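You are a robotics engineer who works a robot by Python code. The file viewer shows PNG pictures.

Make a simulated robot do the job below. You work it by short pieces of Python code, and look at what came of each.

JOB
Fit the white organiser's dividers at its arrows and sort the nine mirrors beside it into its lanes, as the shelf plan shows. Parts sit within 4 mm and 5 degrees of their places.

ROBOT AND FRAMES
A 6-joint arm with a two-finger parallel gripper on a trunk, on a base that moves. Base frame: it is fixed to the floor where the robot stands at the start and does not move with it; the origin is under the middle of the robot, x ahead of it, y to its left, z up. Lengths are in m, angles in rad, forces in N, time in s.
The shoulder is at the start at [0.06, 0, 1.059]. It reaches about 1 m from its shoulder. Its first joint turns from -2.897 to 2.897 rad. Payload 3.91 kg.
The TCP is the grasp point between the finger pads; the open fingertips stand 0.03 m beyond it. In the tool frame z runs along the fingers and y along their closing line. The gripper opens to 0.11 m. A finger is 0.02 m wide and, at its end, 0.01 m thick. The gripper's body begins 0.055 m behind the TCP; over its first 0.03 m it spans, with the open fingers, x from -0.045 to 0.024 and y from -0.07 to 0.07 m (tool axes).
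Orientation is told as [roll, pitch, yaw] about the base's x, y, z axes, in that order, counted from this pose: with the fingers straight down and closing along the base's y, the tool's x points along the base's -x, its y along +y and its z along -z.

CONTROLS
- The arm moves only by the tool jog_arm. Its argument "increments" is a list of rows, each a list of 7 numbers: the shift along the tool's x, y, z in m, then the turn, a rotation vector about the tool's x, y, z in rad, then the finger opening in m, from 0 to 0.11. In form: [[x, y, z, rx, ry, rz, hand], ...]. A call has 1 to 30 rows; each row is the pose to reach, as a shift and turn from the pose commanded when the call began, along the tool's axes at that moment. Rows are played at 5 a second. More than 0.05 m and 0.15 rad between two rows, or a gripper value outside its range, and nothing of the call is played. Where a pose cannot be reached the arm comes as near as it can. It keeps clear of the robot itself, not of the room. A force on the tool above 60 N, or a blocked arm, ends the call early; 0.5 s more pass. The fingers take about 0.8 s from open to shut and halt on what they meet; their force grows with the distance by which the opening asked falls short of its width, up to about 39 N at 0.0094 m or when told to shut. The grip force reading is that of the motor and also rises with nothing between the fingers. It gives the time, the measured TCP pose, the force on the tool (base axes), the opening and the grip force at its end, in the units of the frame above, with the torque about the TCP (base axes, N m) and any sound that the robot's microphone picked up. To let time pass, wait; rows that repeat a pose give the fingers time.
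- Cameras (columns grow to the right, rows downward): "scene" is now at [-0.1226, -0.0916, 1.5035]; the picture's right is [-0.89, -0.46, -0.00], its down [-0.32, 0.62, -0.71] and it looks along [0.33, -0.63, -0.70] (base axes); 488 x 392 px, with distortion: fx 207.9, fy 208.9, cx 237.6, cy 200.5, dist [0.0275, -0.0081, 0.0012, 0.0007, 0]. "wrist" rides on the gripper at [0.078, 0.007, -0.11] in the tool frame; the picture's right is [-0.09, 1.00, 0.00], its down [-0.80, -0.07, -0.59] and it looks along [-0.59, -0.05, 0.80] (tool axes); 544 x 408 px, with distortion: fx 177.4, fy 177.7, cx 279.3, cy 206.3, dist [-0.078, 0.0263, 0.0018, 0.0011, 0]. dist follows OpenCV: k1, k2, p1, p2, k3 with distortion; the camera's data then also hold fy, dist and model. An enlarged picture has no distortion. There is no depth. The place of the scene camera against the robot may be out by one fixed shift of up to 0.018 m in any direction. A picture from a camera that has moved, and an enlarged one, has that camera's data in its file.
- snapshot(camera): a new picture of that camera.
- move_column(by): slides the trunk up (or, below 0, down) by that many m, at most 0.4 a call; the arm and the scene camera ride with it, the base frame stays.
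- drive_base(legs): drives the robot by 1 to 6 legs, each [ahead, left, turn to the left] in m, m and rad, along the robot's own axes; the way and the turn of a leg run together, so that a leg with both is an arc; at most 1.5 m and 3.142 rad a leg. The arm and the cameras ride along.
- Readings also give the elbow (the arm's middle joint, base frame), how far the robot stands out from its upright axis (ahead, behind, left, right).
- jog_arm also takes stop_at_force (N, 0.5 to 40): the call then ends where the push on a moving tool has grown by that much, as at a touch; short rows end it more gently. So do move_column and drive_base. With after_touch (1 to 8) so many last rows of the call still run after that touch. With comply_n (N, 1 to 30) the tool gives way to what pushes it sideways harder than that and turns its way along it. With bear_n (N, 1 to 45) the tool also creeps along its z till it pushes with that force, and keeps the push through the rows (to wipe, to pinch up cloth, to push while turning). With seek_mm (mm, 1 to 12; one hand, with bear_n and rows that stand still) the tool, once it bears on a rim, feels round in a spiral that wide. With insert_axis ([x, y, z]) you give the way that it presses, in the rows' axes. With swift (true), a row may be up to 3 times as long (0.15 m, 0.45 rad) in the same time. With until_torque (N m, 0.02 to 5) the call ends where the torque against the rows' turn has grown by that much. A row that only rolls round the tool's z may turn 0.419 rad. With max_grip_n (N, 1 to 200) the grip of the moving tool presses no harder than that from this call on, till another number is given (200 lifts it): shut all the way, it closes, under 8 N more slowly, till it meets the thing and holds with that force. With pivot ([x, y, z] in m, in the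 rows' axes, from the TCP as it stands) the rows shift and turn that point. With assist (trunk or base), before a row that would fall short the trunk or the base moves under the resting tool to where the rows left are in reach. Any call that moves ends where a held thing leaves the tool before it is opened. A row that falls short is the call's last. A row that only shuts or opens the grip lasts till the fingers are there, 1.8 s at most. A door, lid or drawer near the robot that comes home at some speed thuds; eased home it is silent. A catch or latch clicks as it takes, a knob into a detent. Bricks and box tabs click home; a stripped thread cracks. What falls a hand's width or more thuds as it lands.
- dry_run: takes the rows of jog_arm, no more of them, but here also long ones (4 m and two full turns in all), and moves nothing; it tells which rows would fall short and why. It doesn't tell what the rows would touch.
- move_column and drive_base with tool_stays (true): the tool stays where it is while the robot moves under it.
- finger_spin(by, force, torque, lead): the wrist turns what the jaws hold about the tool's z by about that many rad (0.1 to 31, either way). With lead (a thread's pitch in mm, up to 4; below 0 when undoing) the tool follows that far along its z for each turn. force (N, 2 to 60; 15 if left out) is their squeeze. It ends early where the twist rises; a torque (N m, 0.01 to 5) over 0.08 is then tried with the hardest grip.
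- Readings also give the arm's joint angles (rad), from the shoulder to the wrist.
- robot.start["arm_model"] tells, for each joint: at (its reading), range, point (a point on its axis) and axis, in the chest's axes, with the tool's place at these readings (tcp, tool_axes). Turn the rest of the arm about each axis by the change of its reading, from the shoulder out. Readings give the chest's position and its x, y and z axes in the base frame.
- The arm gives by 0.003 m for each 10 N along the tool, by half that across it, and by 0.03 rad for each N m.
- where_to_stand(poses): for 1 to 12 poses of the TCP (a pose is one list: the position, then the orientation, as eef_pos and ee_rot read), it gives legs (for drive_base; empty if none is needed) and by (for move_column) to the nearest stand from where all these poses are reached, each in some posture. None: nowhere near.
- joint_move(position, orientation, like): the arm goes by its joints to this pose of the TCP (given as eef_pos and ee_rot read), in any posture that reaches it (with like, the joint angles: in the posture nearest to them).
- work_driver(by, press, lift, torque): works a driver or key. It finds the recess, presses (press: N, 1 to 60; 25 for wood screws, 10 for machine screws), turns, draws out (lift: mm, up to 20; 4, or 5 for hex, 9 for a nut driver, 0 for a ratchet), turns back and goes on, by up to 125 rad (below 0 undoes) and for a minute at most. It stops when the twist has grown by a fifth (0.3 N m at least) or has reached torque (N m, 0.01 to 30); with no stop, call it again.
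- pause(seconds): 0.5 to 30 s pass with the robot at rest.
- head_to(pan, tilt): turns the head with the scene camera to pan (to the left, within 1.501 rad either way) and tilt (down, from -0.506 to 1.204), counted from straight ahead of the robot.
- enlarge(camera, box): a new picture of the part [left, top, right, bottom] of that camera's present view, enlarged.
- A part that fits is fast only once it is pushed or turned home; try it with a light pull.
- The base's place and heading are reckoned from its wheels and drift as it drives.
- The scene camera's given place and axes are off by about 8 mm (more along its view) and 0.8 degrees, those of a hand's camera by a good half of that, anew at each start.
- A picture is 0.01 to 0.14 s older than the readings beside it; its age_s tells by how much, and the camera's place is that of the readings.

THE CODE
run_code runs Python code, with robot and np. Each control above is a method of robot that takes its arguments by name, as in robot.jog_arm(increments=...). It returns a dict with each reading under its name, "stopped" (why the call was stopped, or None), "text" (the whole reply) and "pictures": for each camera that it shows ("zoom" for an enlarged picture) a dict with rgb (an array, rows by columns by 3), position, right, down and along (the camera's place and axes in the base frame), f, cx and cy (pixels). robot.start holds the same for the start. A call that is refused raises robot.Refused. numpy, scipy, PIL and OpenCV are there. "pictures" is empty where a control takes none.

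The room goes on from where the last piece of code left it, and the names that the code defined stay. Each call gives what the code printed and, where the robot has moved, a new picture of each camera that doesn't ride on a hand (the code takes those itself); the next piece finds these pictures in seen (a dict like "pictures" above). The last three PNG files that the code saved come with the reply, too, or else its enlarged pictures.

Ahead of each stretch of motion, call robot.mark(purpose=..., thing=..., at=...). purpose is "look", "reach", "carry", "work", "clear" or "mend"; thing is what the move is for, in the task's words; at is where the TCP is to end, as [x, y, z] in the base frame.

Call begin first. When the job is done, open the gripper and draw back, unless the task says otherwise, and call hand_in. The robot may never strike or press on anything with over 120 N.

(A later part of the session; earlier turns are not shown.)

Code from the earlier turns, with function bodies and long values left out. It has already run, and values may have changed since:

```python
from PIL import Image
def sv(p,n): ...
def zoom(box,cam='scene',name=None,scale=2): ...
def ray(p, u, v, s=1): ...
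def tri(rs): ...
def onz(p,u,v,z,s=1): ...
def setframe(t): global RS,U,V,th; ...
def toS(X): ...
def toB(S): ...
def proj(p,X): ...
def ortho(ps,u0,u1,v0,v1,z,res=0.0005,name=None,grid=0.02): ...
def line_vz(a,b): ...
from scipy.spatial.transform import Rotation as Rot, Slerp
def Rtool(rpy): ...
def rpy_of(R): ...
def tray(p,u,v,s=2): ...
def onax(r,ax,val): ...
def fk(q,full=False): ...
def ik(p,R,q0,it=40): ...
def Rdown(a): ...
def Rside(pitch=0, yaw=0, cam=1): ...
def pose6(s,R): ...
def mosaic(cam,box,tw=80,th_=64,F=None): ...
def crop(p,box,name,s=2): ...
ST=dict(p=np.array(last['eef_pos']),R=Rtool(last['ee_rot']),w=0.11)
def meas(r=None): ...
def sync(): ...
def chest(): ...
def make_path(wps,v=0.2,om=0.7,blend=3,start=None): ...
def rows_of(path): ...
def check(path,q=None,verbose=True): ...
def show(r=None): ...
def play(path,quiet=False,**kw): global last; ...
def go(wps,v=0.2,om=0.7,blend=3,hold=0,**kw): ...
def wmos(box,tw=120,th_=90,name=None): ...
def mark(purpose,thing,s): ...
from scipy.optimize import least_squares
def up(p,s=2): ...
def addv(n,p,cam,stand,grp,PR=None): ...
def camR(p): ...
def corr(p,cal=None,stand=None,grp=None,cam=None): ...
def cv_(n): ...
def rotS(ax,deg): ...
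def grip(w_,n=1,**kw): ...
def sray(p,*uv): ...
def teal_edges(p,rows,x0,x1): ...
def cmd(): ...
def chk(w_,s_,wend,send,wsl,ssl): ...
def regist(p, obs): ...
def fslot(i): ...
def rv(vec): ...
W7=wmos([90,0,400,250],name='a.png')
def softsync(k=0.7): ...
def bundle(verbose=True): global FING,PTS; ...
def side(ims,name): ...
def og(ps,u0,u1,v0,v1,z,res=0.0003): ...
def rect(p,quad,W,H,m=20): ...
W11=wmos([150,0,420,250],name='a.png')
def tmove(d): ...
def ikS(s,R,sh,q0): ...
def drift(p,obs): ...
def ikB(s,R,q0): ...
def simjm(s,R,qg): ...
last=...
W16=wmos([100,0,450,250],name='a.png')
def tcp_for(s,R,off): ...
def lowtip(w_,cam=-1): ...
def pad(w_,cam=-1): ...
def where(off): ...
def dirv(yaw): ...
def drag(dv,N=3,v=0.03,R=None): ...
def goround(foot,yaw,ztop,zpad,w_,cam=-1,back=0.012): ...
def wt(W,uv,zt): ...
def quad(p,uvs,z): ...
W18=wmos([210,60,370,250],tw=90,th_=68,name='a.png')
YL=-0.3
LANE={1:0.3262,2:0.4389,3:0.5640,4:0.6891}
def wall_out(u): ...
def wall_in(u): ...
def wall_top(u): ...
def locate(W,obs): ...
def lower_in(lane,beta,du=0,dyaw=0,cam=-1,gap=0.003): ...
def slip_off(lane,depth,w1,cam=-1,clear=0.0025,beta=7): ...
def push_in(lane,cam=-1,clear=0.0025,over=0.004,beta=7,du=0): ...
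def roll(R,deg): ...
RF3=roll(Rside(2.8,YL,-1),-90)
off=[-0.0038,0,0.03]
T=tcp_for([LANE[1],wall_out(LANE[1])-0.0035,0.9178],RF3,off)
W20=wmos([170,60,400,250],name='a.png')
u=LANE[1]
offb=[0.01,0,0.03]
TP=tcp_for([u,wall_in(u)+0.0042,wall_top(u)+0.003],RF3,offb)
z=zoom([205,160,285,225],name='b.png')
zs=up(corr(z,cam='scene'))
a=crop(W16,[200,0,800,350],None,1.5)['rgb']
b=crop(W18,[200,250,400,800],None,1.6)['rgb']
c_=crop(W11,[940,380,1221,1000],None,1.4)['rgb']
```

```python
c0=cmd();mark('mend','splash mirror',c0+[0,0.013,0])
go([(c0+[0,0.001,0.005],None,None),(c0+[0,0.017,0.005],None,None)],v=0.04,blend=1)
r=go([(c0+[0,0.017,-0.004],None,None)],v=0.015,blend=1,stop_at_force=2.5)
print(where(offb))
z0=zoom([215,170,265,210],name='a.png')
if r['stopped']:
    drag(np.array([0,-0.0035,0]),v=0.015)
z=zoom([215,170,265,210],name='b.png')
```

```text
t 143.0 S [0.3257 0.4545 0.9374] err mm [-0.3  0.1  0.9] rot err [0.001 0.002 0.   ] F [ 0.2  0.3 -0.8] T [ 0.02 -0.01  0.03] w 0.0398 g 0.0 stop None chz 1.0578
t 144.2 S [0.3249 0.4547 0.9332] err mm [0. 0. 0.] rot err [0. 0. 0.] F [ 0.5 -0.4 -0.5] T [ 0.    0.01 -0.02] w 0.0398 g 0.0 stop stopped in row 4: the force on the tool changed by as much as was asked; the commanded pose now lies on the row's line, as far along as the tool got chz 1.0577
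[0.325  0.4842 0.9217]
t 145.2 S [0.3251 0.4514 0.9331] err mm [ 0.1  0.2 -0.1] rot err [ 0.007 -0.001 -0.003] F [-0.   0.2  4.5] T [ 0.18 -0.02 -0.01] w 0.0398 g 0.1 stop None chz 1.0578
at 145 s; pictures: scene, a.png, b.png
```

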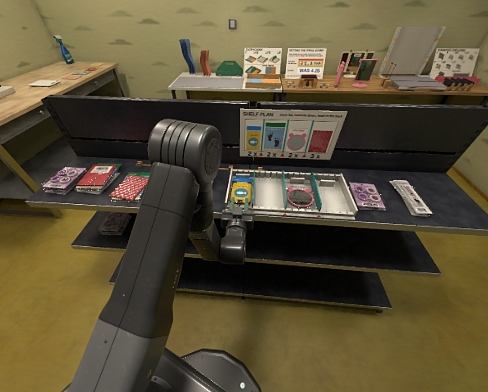

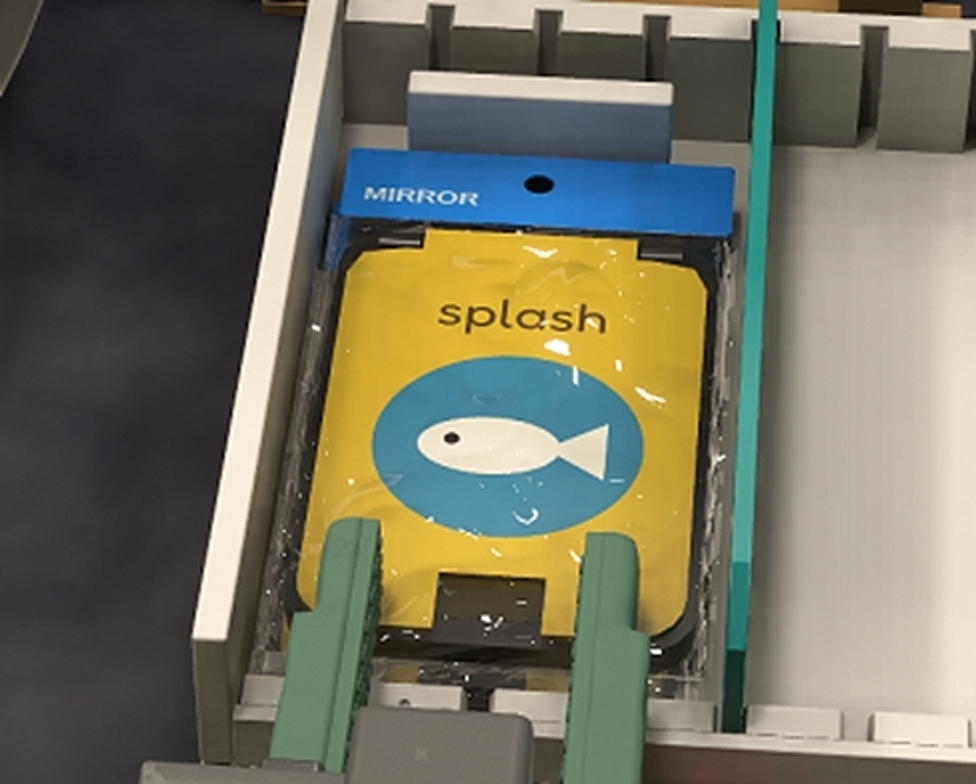

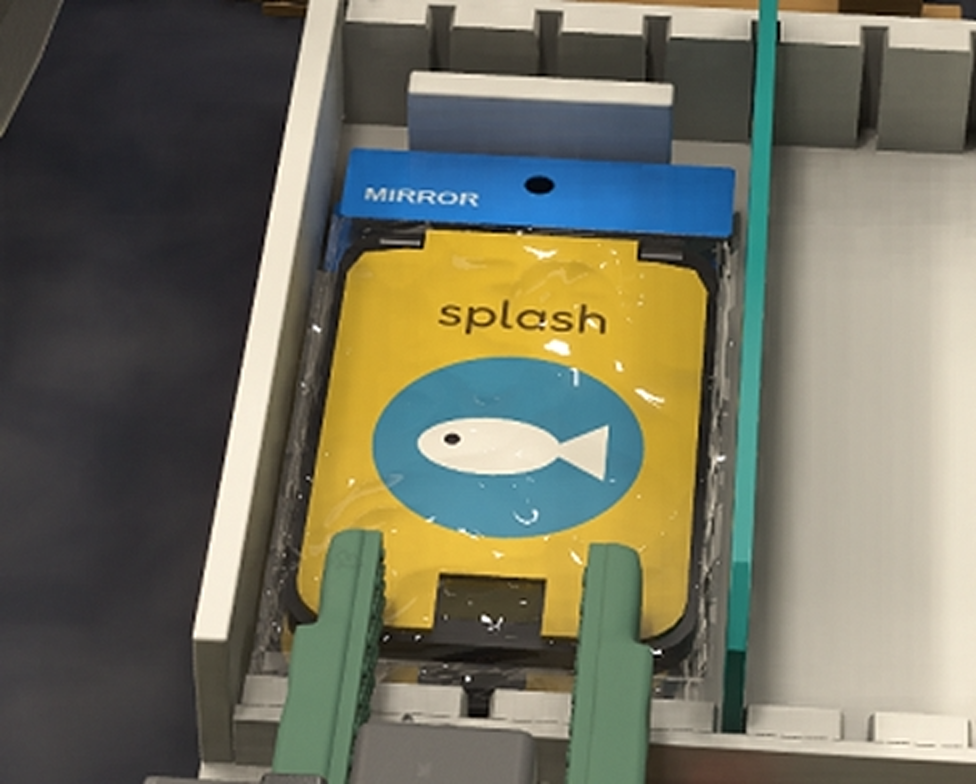

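```python
drag(np.array([0,-0.0035,0]),v=0.015)
z=zoom([215,170,265,210],name='b.png')
```

```text
t 146.1 S [0.325  0.4478 0.9331] err mm [0.1 0.  0.5] rot err [ 0.003 -0.001  0.   ] F [0.8 0.  1.9] T [ 0.04 -0.03  0.  ] w 0.0398 g 0.0 stop None chz 1.0577
at 146 s; pictures: scene, b.png
```

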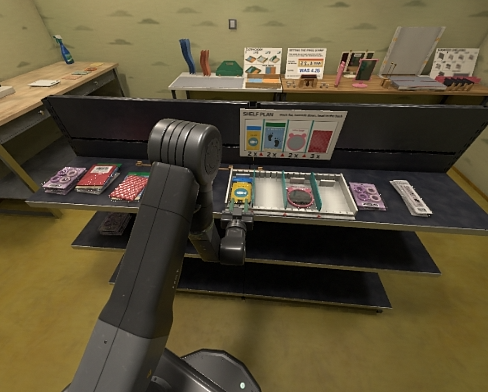

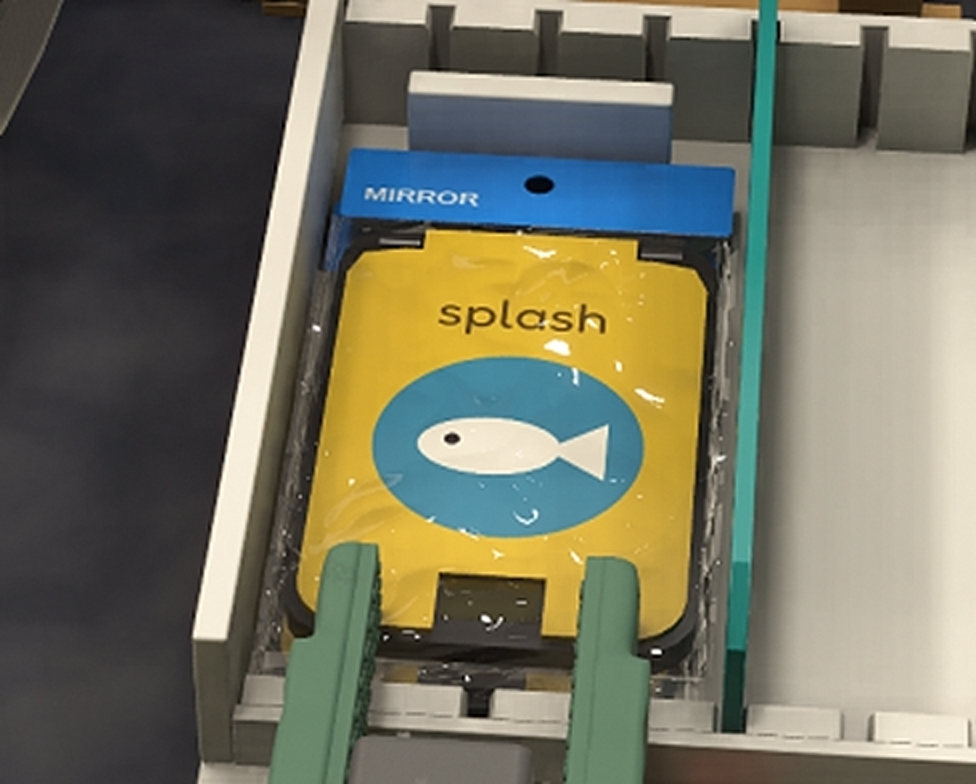

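```python
def touch(pp,R,cam=-1,pre=[],v=0.2,w_=0.022,above=0.006):
    off=lowtip(w_,cam);pp=np.array(pp,float)
    path=make_path(pre+[(tcp_for(pp+[0,0,0.024],R,off),R,w_),(tcp_for(pp+[0,0,above],R,off),R,w_,0.07)],v=v)
    E,Q=check(path);assert E<0.003
    play(path);softsync(0.8)
    r=go([(tcp_for(pp+[0,0,-0.005],R,off),R,w_)],v=0.015,blend=1,stop_at_force=2.5)
    print('tip',where(off));return r
def drag(dv,N=3,v=0.03,R=None,wait=2):
    path=[(ST['p'],ST['R'],ST['w'])]*wait+make_path([(cmd()+dv,R,None)],v=v,blend=1)
    ax=[float(x) for x in ST['R'].T@np.array([0,0,-1.])]
    r=play(path,bear_n=N,insert_axis=ax)
    ST['p']=np.array([ST['p'][0],ST['p'][1],meas()[0][2]-0.0005])
    return r
r=touch([LANE[1],0.505,0.9225],Rside(25,YL,-1),pre=[(cmd()+[0,0,0.02],None,0.022,0.08)])
z0=zoom([215,170,265,210],name='a.png')
if r['stopped']: drag(np.array([0,-0.0035,0]),v=0.015)
z=zoom([215,170,265,210],name='b.png')
```

```text
rows 16 ik err 0.0001 max dq [0.01 0.03 0.   0.01 0.06 0.07 0.18] 
 qmin [ 1.36  0.85  0.    1.72 -0.34 -1.31  0.05] qmax [ 1.42  1.09  0.    1.85 -0.12 -0.6   1.76] qend [ 1.4   0.88  0.    1.72 -0.34 -0.62  1.76]
t 149.6 S [0.3274 0.4887 0.9585] err mm [ 1.3  0.5 -0.4] rot err [ 0.001 -0.001 -0.004] F [-0.5  0.2  0.4] T [0.02 0.02 0.01] w 0.0219 g 0.0 stop None chz 1.0578
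t 151.0 S [0.3264 0.49   0.9531] err mm [0. 0. 0.] rot err [0. 0. 0.] F [ 0.1 -0.  -0.1] T [-0.01  0.    0.  ] w 0.0219 g 0.1 stop stopped in row 5: the force on the tool changed by as much as was asked; the commanded pose now lies on the row's line, as far along as the tool got chz 1.0577
tip [0.3266 0.5068 0.9227]
t 152.3 S [0.3269 0.487  0.9535] err mm [0.6 0.4 0.4] rot err [0.003 0.002 0.003] F [-0.7  3.7  3.3] T [0.22 0.07 0.03] w 0.0212 g 0.1 stop None chz 1.0578
at 152 s; pictures: scene, a.png, b.png
```

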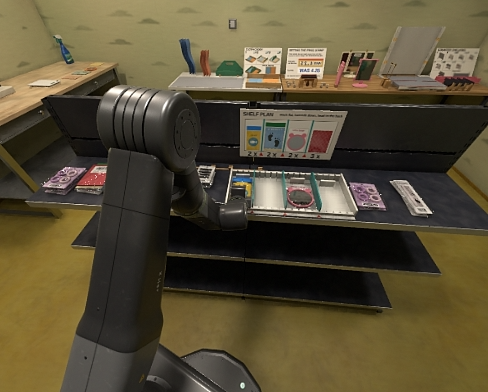

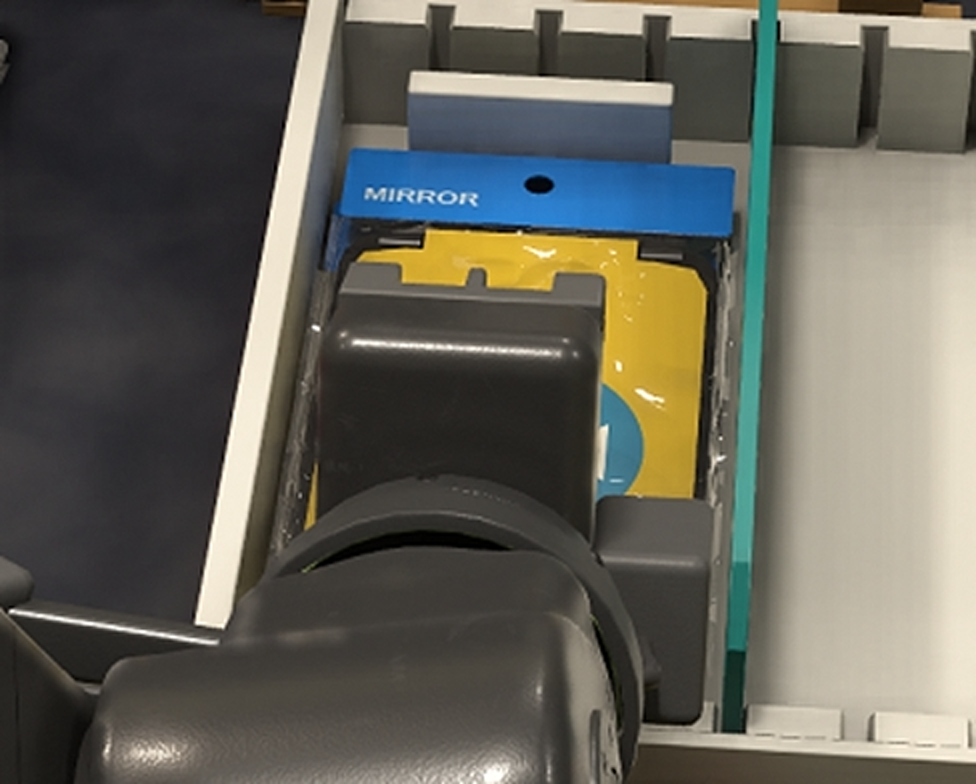

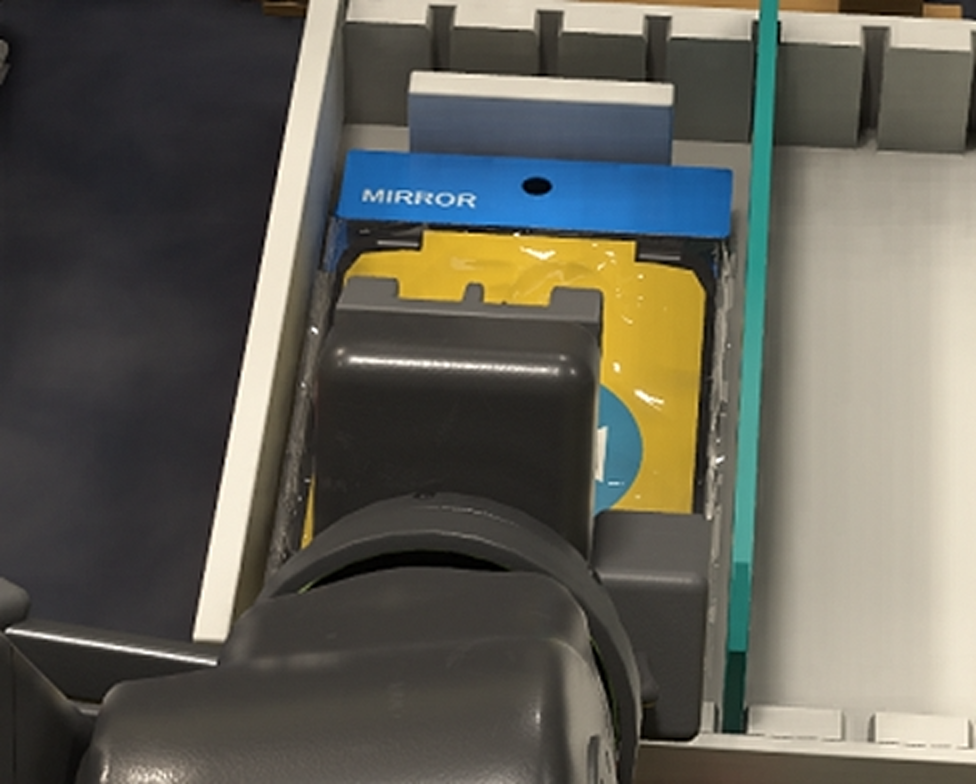

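```python
W21=wmos([140,60,320,240],tw=90,th_=68,name='a.png')
```

```text
at 152 s; pictures: a.png
```

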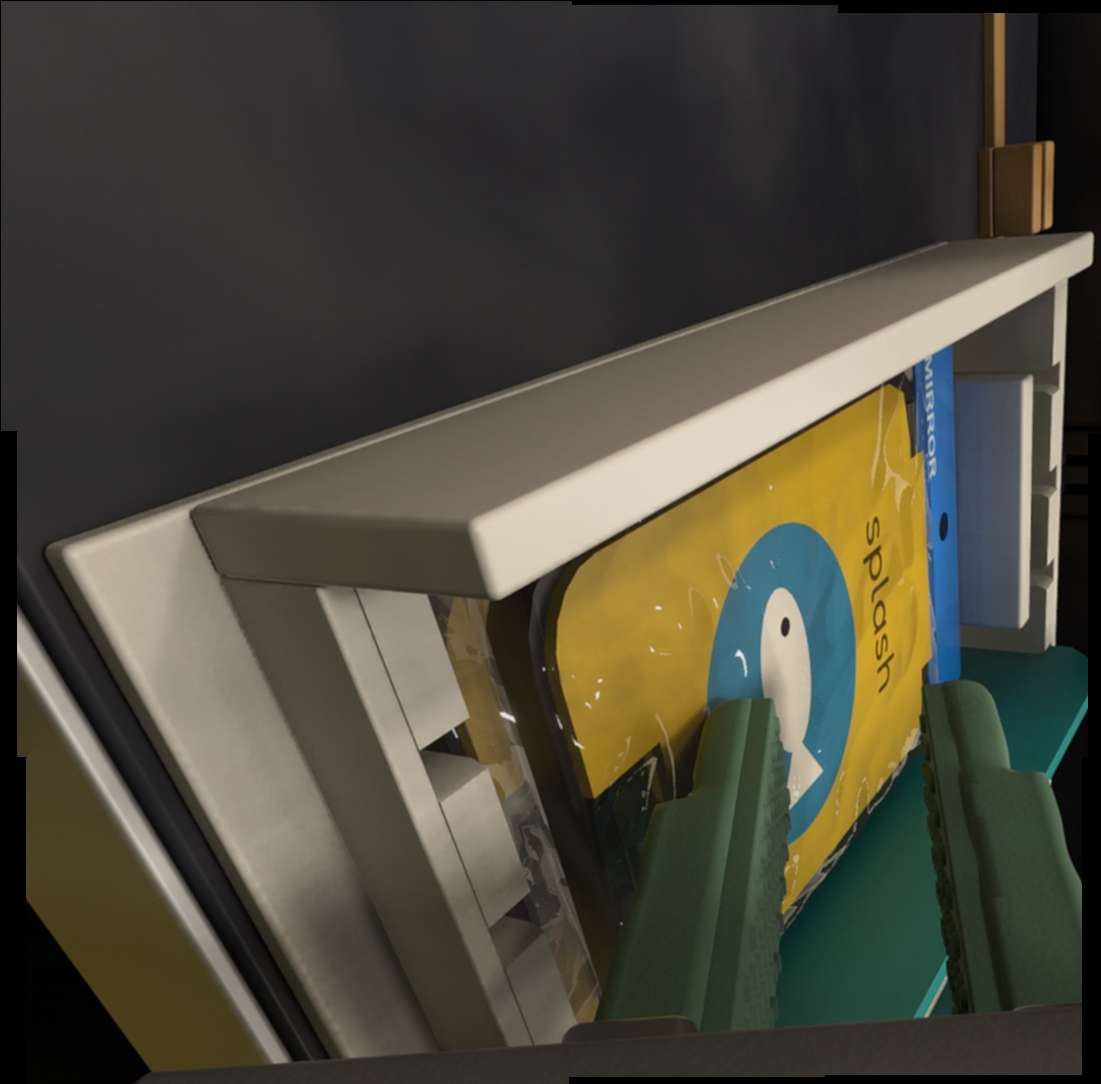

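```python
def regist6(p,obs,sp=0.002,sr=0.003,px=1.5):
    Rc=camR(p)
    def cam(x):
        q=dict(p);R=Rot.from_rotvec(x[3:]).as_matrix()@Rc;q.update(position=p['position']+x[:3],right=R[:,0],down=R[:,1],along=R[:,2]);return q
    def res(x): return np.r_[np.ravel([(proj(cam(x),PTS[n] if isinstance(n,str) else toB(n))-uv)/px for n,uv in obs]),x[:3]/sp,x[3:]/sr]
    x=least_squares(res,np.zeros(6),x_scale=0.001).x;print('reg',toS(x[:3]),x[3:],(px*res(x)[:-6]).round(1));return cam(x)
w21=regist6(corr(W21),[('wall TFO',(473,521)),('wall TFI',(492,601)),('lip FL',(58,548)),('org BL top',(1093,232))],px=3)
zz=up(corr(z,cam='scene'))
for nm,a,b in [('hole',(943,526),(537,186)),('stop',(1024,376),(410,90)),('lid',(925,452),(423,231))]:
    X,e=tri([ray(w21,*a),ray(zz,*b)]);print(nm,toS(X),e)
for nm,a,b in [('eye',(785,626),(404,390)),('notch',(657,743),(397,473)),('notch foot',(592,798),(393,507))]:
    X,e=tri([ray(w21,*a),ray(zs,*b)]);print(nm,toS(X),e)
print('teeth',toS(onz(w21,468,720,0.917)),toS(onz(w21,420,752,0.917)))
for zt in (0.9115,0.92,0.923):print(zt,toS(onz(w21,592,798,zt)),toS(onz(w21,785,626,zt)),toS(onz(w21,925,452,zt)),toS(onz(w21,528,780,zt)))
print('stop from above',toS(onz(corr(W7),1164,647,0.93)),toS(onz(corr(W7),1130,647,0.93)),toS(onz(corr(W7),1048,677,0.931)))
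```

```text
reg [ 0.0019  0.0017 -0.0025] [-0.0018 -0.     -0.0011] [-3.3  3.1  0.9 -3.8  1.7  0.2  1.5  1.2]
hole [0.3271 0.6228 0.9153] 0.0002538543902679418
stop [0.2968 0.6358 0.9311] 0.0002216040912736875
lid [0.3034 0.5978 0.9212] 0.000290905129198667
eye [0.3149 0.5319 0.92  ] 0.0003256359613082469
notch [0.3158 0.4914 0.92  ] 0.00045220859274599417
notch foot [0.3157 0.4758 0.9199] 0.0004269975608171858
teeth [0.2979 0.4626 0.917 ] [0.2978 0.4549 0.917 ]
0.9115 [0.3222 0.484  0.9115] [0.3216 0.546  0.9115] [0.31   0.6221 0.9115] [0.313  0.4734 0.9115]
0.92 [0.3154 0.4751 0.92  ] [0.3148 0.5313 0.92  ] [0.3043 0.6003 0.92  ] [0.307  0.4655 0.92  ]
0.923 [0.313 0.472 0.923] [0.3124 0.5261 0.923 ] [0.3023 0.5927 0.923 ] [0.3049 0.4627 0.923 ]
stop from above [0.3561 0.6339 0.93  ] [0.3566 0.6413 0.93  ] [0.3512 0.659  0.931 ]
at 152 s; pictures: none, as the robot has not moved
```

```python
softsync(0.6)
foot=np.array([0.0294,0.4665,0]);yw=1.5
pp=foot+0.055*dirv(yw)+[0,0,0.9115]
mark('reach','red mirror',tcp_for(pp,Rside(27,yw,-1),lowtip(0.022)))
r=touch(pp,Rside(27,yw,-1),pre=[(cmd()+[0,-0.005,0.04],None,0.022,0.1),([0.2,0.485,0.995],Rside(26,0.5,-1),0.022)])
if r['stopped']:
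    mark('work','red mirror',cmd()-0.062*dirv(yw))
    drag(-0.062*dirv(yw),v=0.04)
z=zoom([135,165,205,222],name='b.png');W21=wmos([150,40,390,250],name='a.png')
```

```text
rows 13 ik err 0.0001 max dq [0.09 0.04 0.   0.06 0.16 0.03 0.13] 
 qmin [ 0.8   0.76  0.    1.52 -0.35 -0.64  0.96] qmax [ 1.4   0.89  0.    1.76  0.82 -0.42  1.77] qend [ 0.8   0.88  0.    1.52  0.79 -0.45  1.  ]
t 156.1 S [0.0298 0.5026 0.9485] err mm [ 1.4 -3.3  0. ] rot err [-0.008 -0.    -0.001] F [ 0.4 -0.2 -0.5] T [-0.02 -0.    0.01] w 0.0216 g 0.0 stop None chz 1.0593
t 157.5 S [0.028  0.5047 0.9419] err mm [0. 0. 0.] rot err [0. 0. 0.] F [0.5 0.1 1.1] T [ 0.01  0.01 -0.02] w 0.0215 g 0.1 stop stopped in row 5: the force on the tool changed by as much as was asked; the commanded pose now lies on the row's line, as far along as the tool got chz 1.0592
tip [0.0276 0.5201 0.9108]
t 160.1 S [0.0288 0.4413 0.942 ] err mm [-0.8 -1.5  0.1] rot err [0.005 0.002 0.002] F [ 0.1 -0.6  3.8] T [ 0.03 -0.02 -0.02] w 0.0214 g 0.1 stop None chz 1.0593
at 160 s; pictures: scene, b.png, a.png
```

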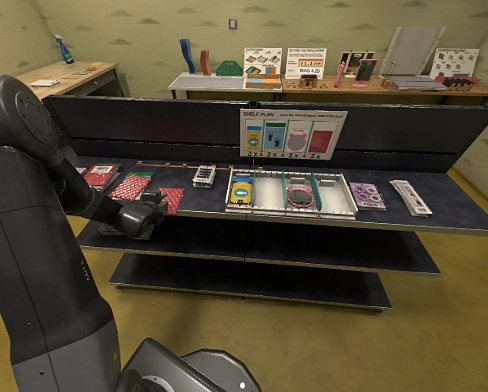

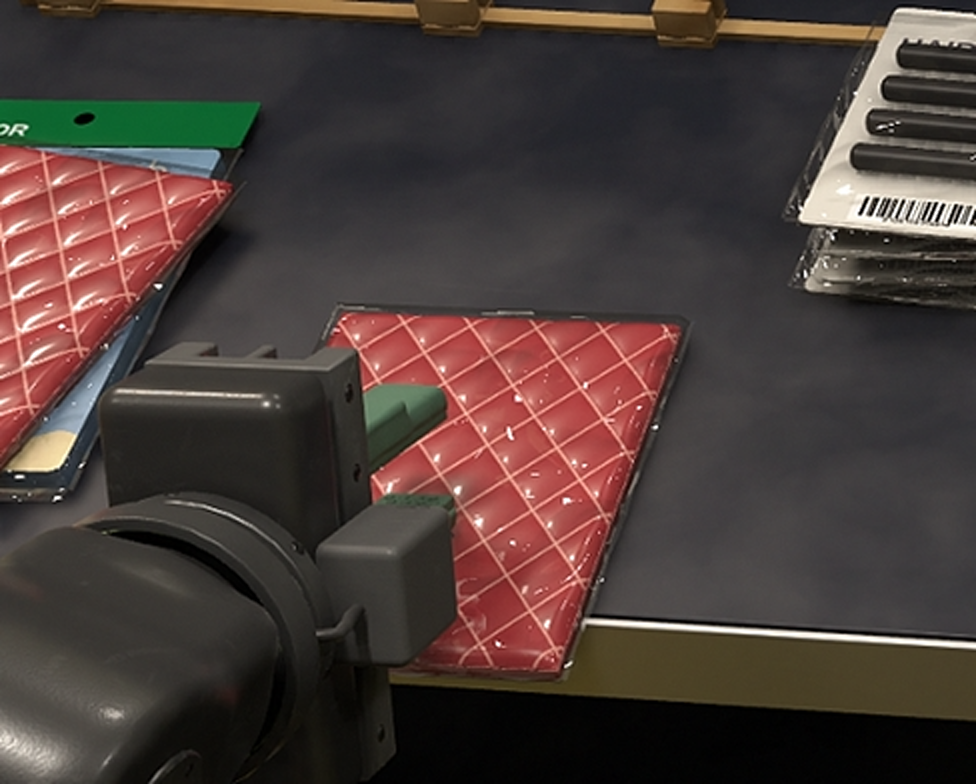

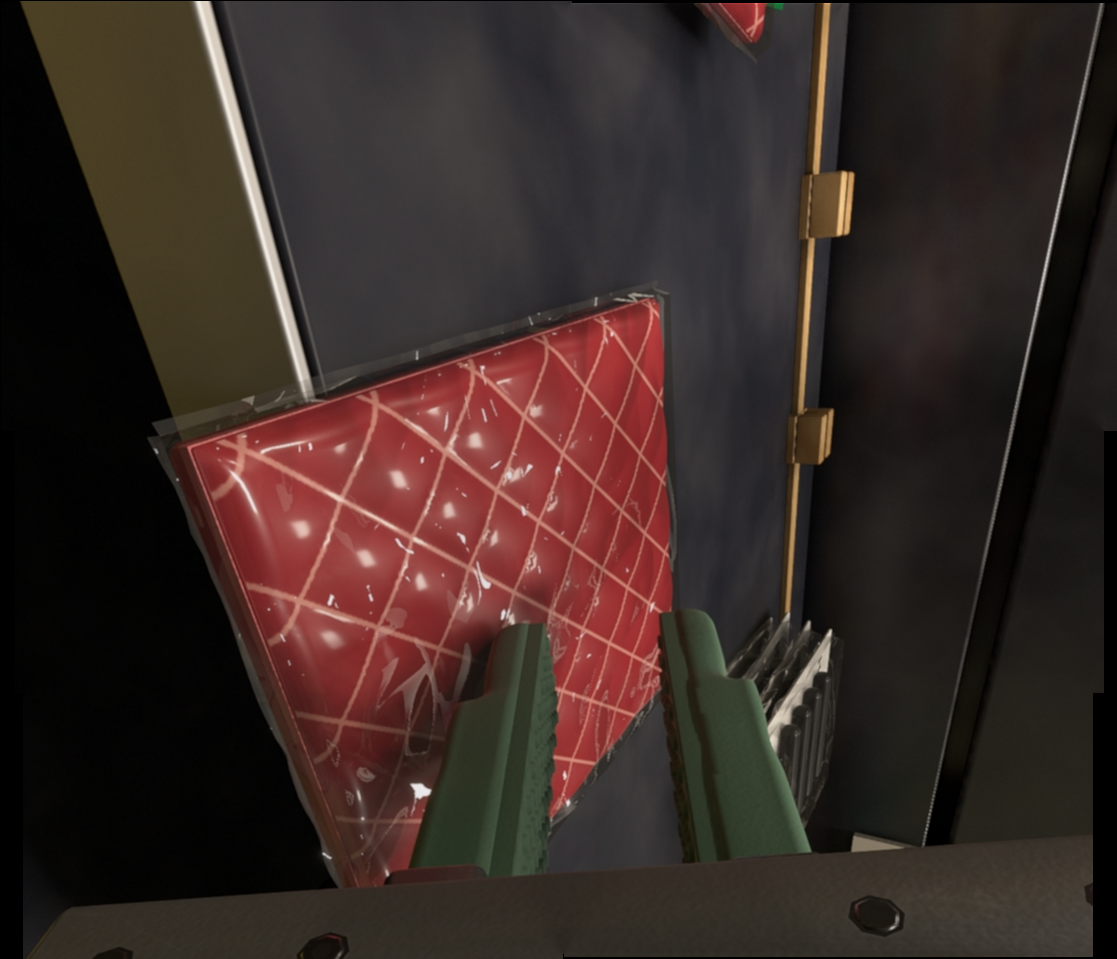

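```python
zs=up(corr(z,cam='scene'));w21=corr(W21)
BL,e=tri([ray(zs,340,310),ray(w21,657,298)]);print(toS(BL),e)
zc_=0.9055
BL,BR,FR=[toS(onz(zs,*uv,zc_)) for uv in [(340,310),(683,324),(559,670)]];FL=toS(onz(w21,190,449,zc_));print(BL,BR,FR,FL)
foot=FR+(BL-BR)/2;foot[2]=0;yw=np.degrees(np.arctan2((FR-BR)[0],(BR-FR)[1]));print(foot,yw,np.degrees(np.arctan2((BR-BL)[1],(BR-BL)[0])))
def goround(foot,yaw,ztop,zmid,w_,cam=-1,back=0.012,pitch=0):
    d=dirv(yaw);f=np.array([foot[0],foot[1],0.])
    R1=Rside(8,yaw,cam);R2=Rside(pitch,yaw,cam)
    return go([(cmd()+[0,0,0.009],None,None,0.05),(tcp_for(f-(back+0.006)*d+[0,0,ztop+0.010],R1,lowtip(w_,cam)),R1,w_,0.13),(tcp_for(f-back*d+[0,0,zmid],R2,[0,0,0.03]),R2,w_,0.09)],blend=2)
mark('reach','red mirror',foot-0.006*dirv(yw)+[0,0,0.905])
goround(foot,yw,0.91,0.905,0.022,pitch=-11)
print(where([0,0,0.03]))
W22=wmos([230,90,330,240],tw=80,th_=60,name='a.png');z=zoom([135,165,205,222],name='b.png')
```

```text
[-0.0294  0.5522  0.9046] 0.00010433144267361474
[-0.0289  0.5513  0.9055] [0.08   0.5534 0.9055] [0.0837 0.4095 0.9055] [-0.0264  0.4071  0.9055]
[0.0293 0.4084 0.    ] 1.4757883765225086 1.1302766397537543
t 162.1 S [0.0314 0.3658 0.8979] err mm [ 1.1 -1.2 -1.4] rot err [0.003 0.002 0.006] F [ 0.7 -0.8  0.5] T [-0.03 -0.01  0.01] w 0.0215 g 0.1 stop None chz 1.0593
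[0.0305 0.3952 0.9037]
at 162 s; pictures: scene, a.png, b.png
```

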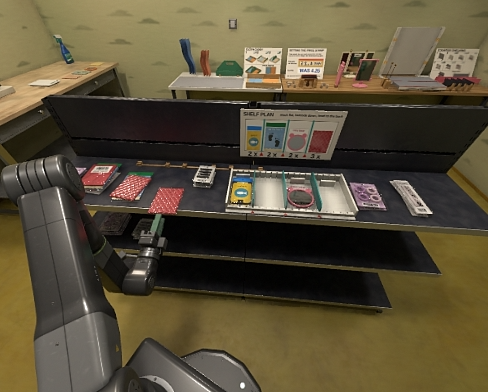

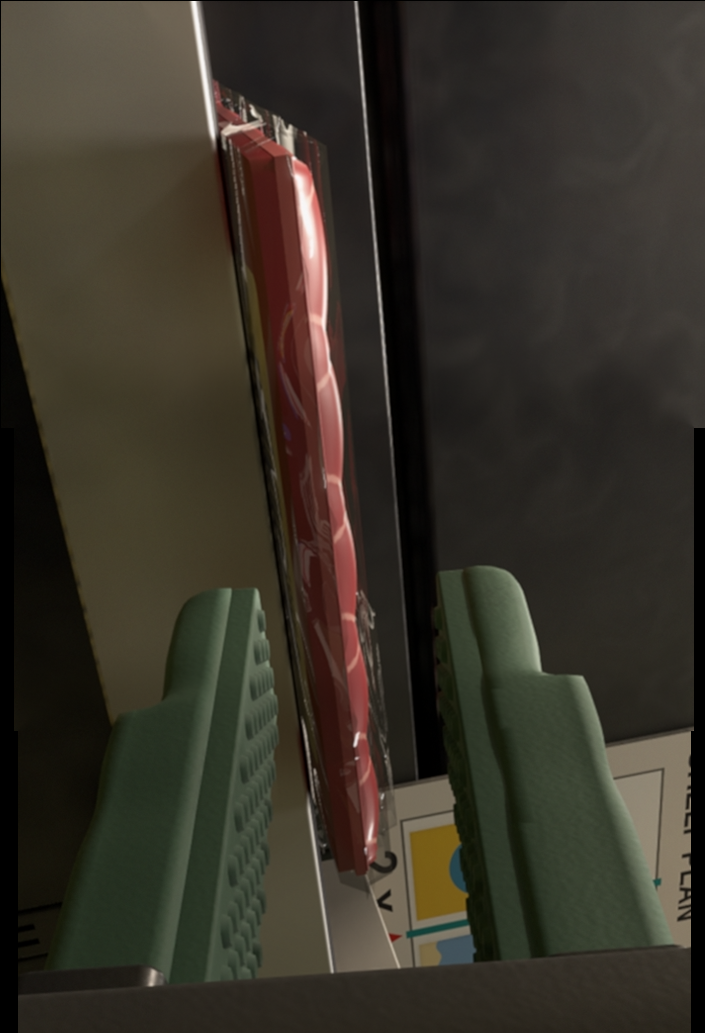

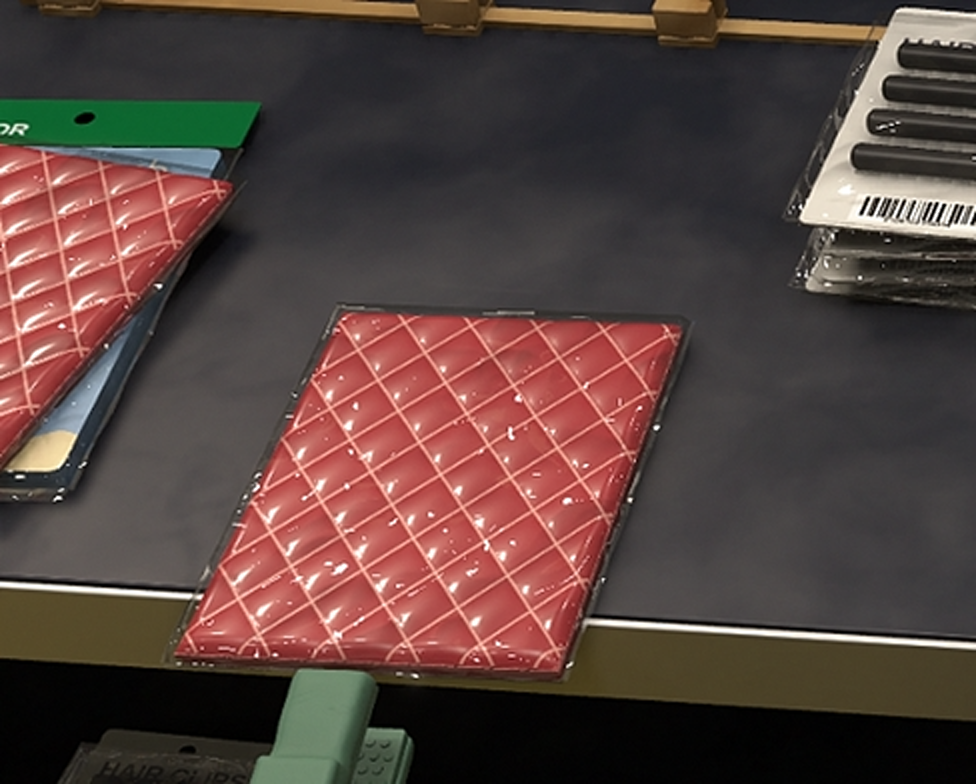

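```python
def under(W,foot,zb):
    w_=corr(W)
    ims=[ortho(w_,foot[0]-0.07,foot[0]+0.07,foot[1]-0.03,foot[1]+0.05,z_,res=0.0003,grid=0) for z_ in (zb-0.0015,zb,zb+0.0015)]
    return [np.clip(255*(i/255.)**0.55*1.3,0,255).astype(np.uint8) for i in ims]
side(under(W22,foot,0.901),'a.png')
im=crop(W22,[200,100,400,520],None,2.4)['rgb'];Image.fromarray(np.clip(255*(im/255.)**0.6*1.2,0,255).astype(np.uint8)).save('b.png')
```

```text
at 162 s; pictures: a.png, b.png
```

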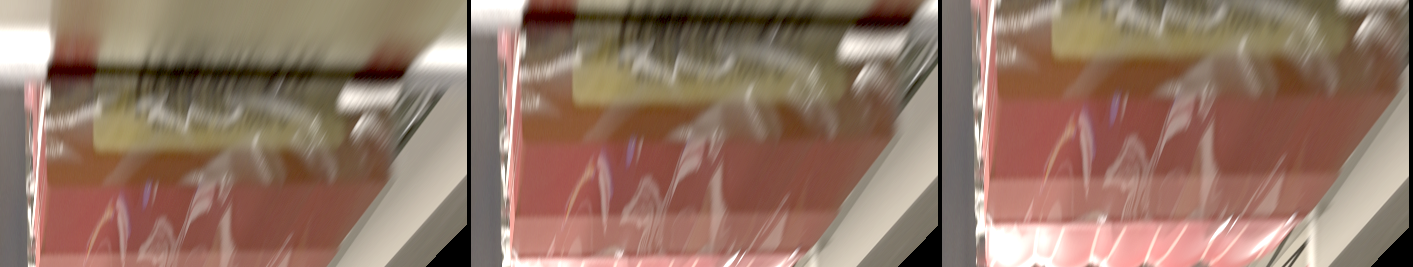

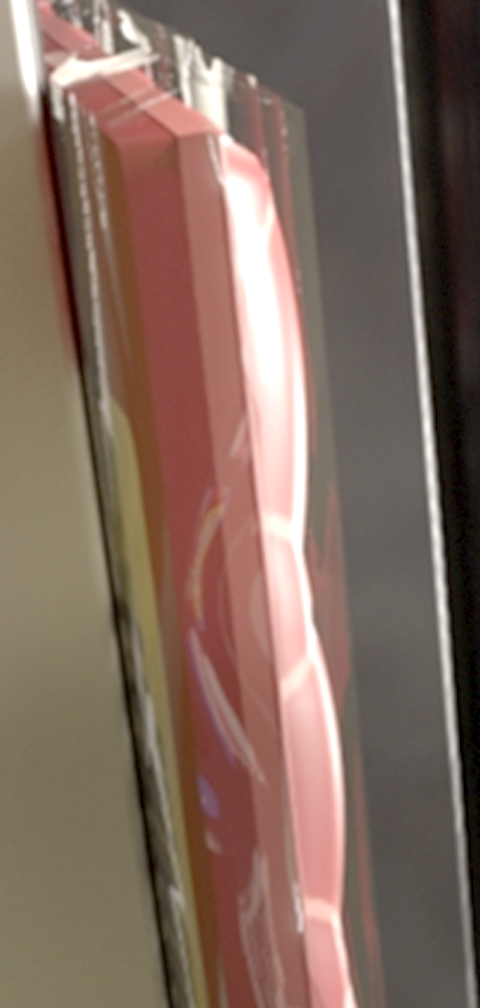

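```python
def pinch(foot,yaw,zmid,depth,cam=-1,w_=0.022,N=18):
    softsync(0.8)
    d=dirv(yaw);f=np.array([foot[0],foot[1],zmid]);R=Rside(0,yaw,cam)
    r=go([(tcp_for(f+0.002*d,R,[0,0,0.03]),R,w_),(tcp_for(f+depth*d,R,[0,0,0.03]),R,w_)],v=0.025,blend=1,stop_at_force=4)
    if not r['stopped']: grip(0.0,max_grip_n=N)
    print('tips',where([0,0,0.03]));return r
r=pinch(foot,1.3,0.9052,0.022)
W22=wmos([210,60,370,250],tw=90,th_=68,name='a.png');z=zoom([135,165,205,222],name='b.png')
```

```text
t 164.1 S [0.0298 0.402  0.905 ] err mm [ 0.4  1.6 -0.2] rot err [ 0.002 -0.007 -0.002] F [-0.1  0.  -0.6] T [-0.02  0.01 -0.03] w 0.0215 g 0.0 stop None chz 1.0593
t 165.4 S [0.0276 0.4017 0.905 ] err mm [-1.8  1.3 -0.2] rot err [ 0.004 -0.003 -0.001] F [ 0.2  0.  -0.6] T [-0.07 -0.01  0.  ] w 0.0081 g 24.3 stop None chz 1.0592
tips [0.027  0.4317 0.9051]
at 165 s; pictures: scene, a.png, b.png
```

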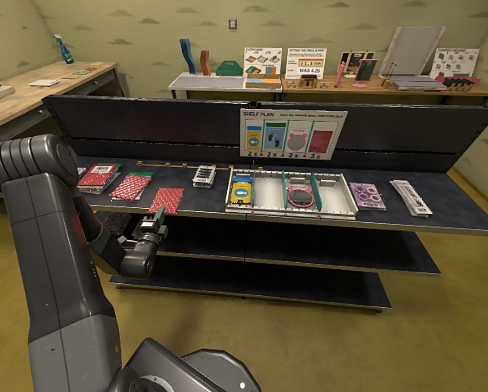

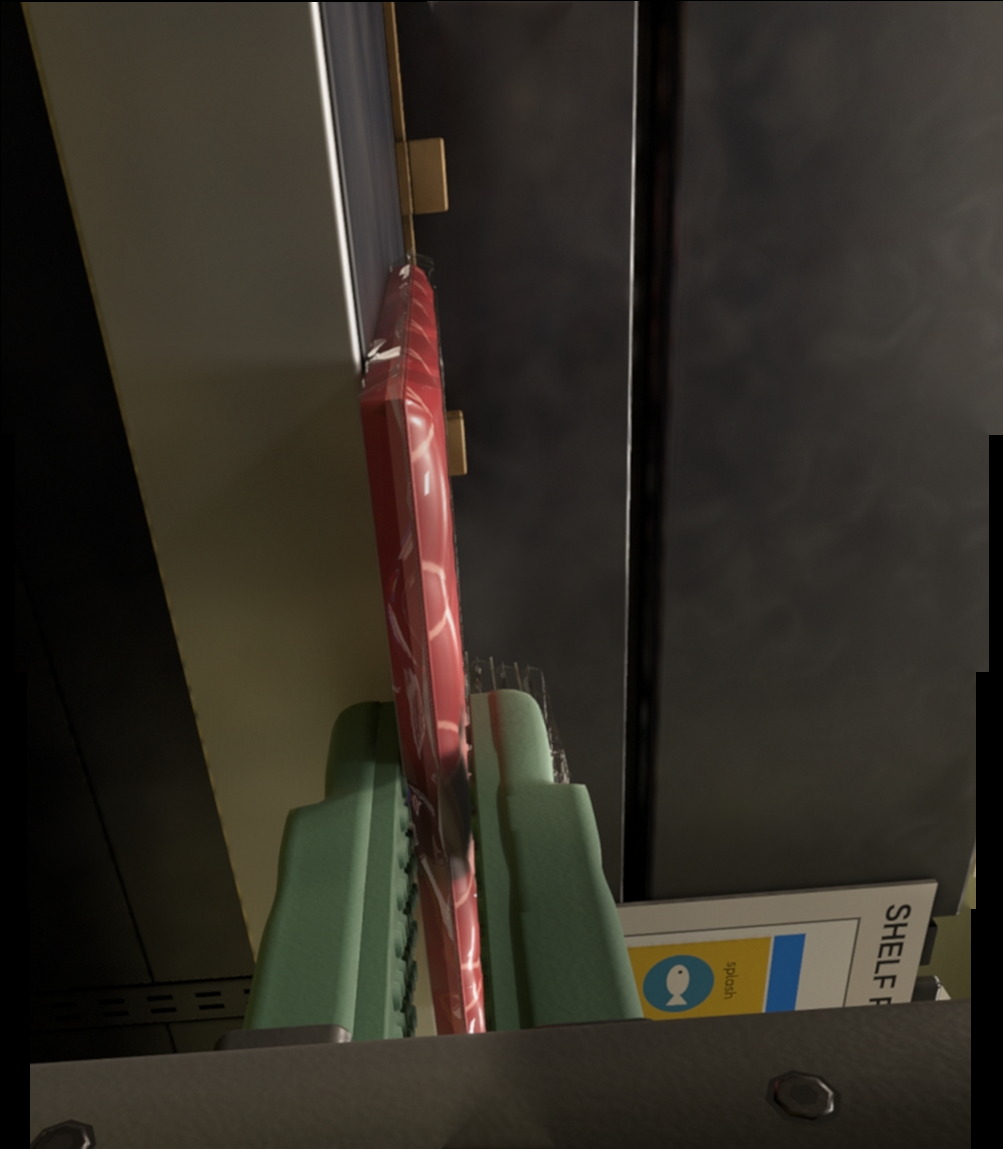

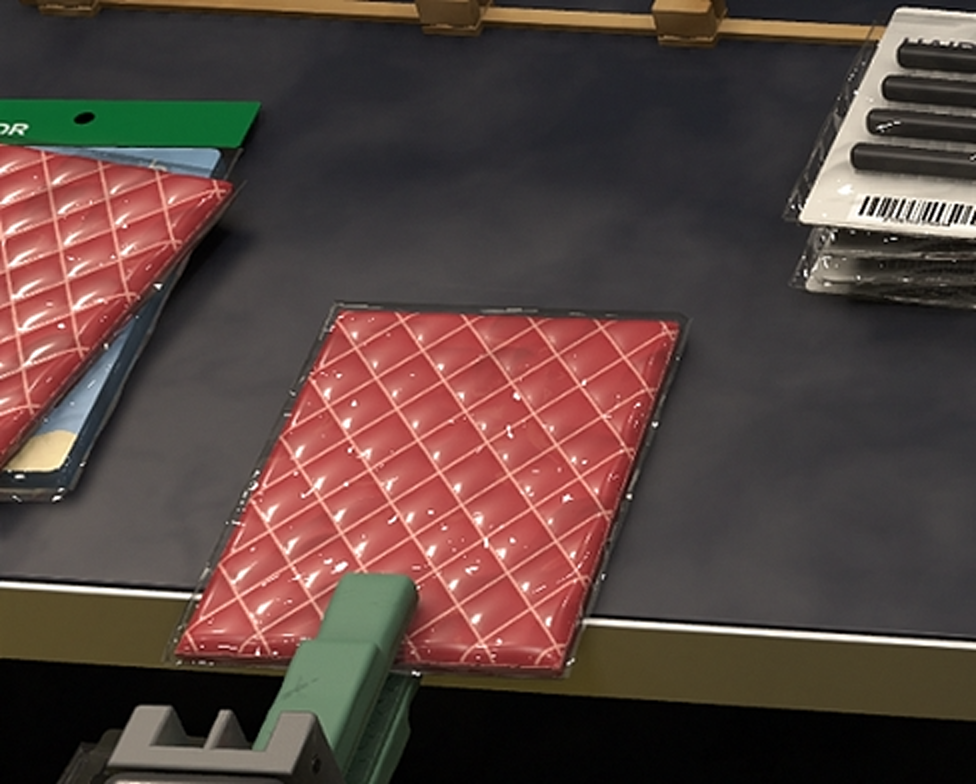

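```python
print(wt(W22,(404,400),0.007),wt(W22,(413,266),0.151))
def carry(lane,cam=-1,zh=0.965,first=0.06):
    softsync(0.5);u=LANE[lane];R=Rside(0,YL,cam);c0=cmd()
    mark('carry',THING,[u,0.418,0.927])
    Rm=Slerp([0,1],Rot.from_matrix([ST['R'],R]))(0.35).as_matrix()
    path=make_path([(c0+[0.002,-0.003,first-(c0[2]-0.905)*0.6],None,0,0.11),([c0[0]+0.12,0.412,0.985],Rm,0),([u-0.03,0.417,0.983],R,0),([u,0.4165,zh],R,0,0.1)],v=0.225)
    check(path);t=robot.dry_run(increments=rows_of(path[:30]))['text'];print(t)
    assert 'every row' in t
    return play(path)
THING='red mirror'
carry(4)
W23=wmos([170,60,330,250],tw=90,th_=68,name='a.png');z=zoom([105,165,165,213],name='b.png')
```

```text
[0.0546 0.0003 0.007 ] [ 0.0549 -0.0006  0.151 ]
rows 21 ik err 0.0001 max dq [0.13 0.06 0.   0.11 0.13 0.03 0.08] 
 qmin [ 0.64  0.95  0.    1.2  -1.05 -1.44  1.45] qmax [ 2.12  1.26  0.    2.    0.53 -1.19  2.15] qend [ 2.12  1.26  0.    1.2  -1.05 -1.19  2.15]
every row is in reach
t 170.5 S [0.6897 0.4169 0.9653] err mm [0.6 0.4 0.3] rot err [0.006 0.007 0.002] F [ 0.3 -0.2 -0.4] T [-0.08 -0.03  0.01] w 0.0081 g 24.0 stop None chz 1.0579
at 171 s; pictures: scene, a.png, b.png
```

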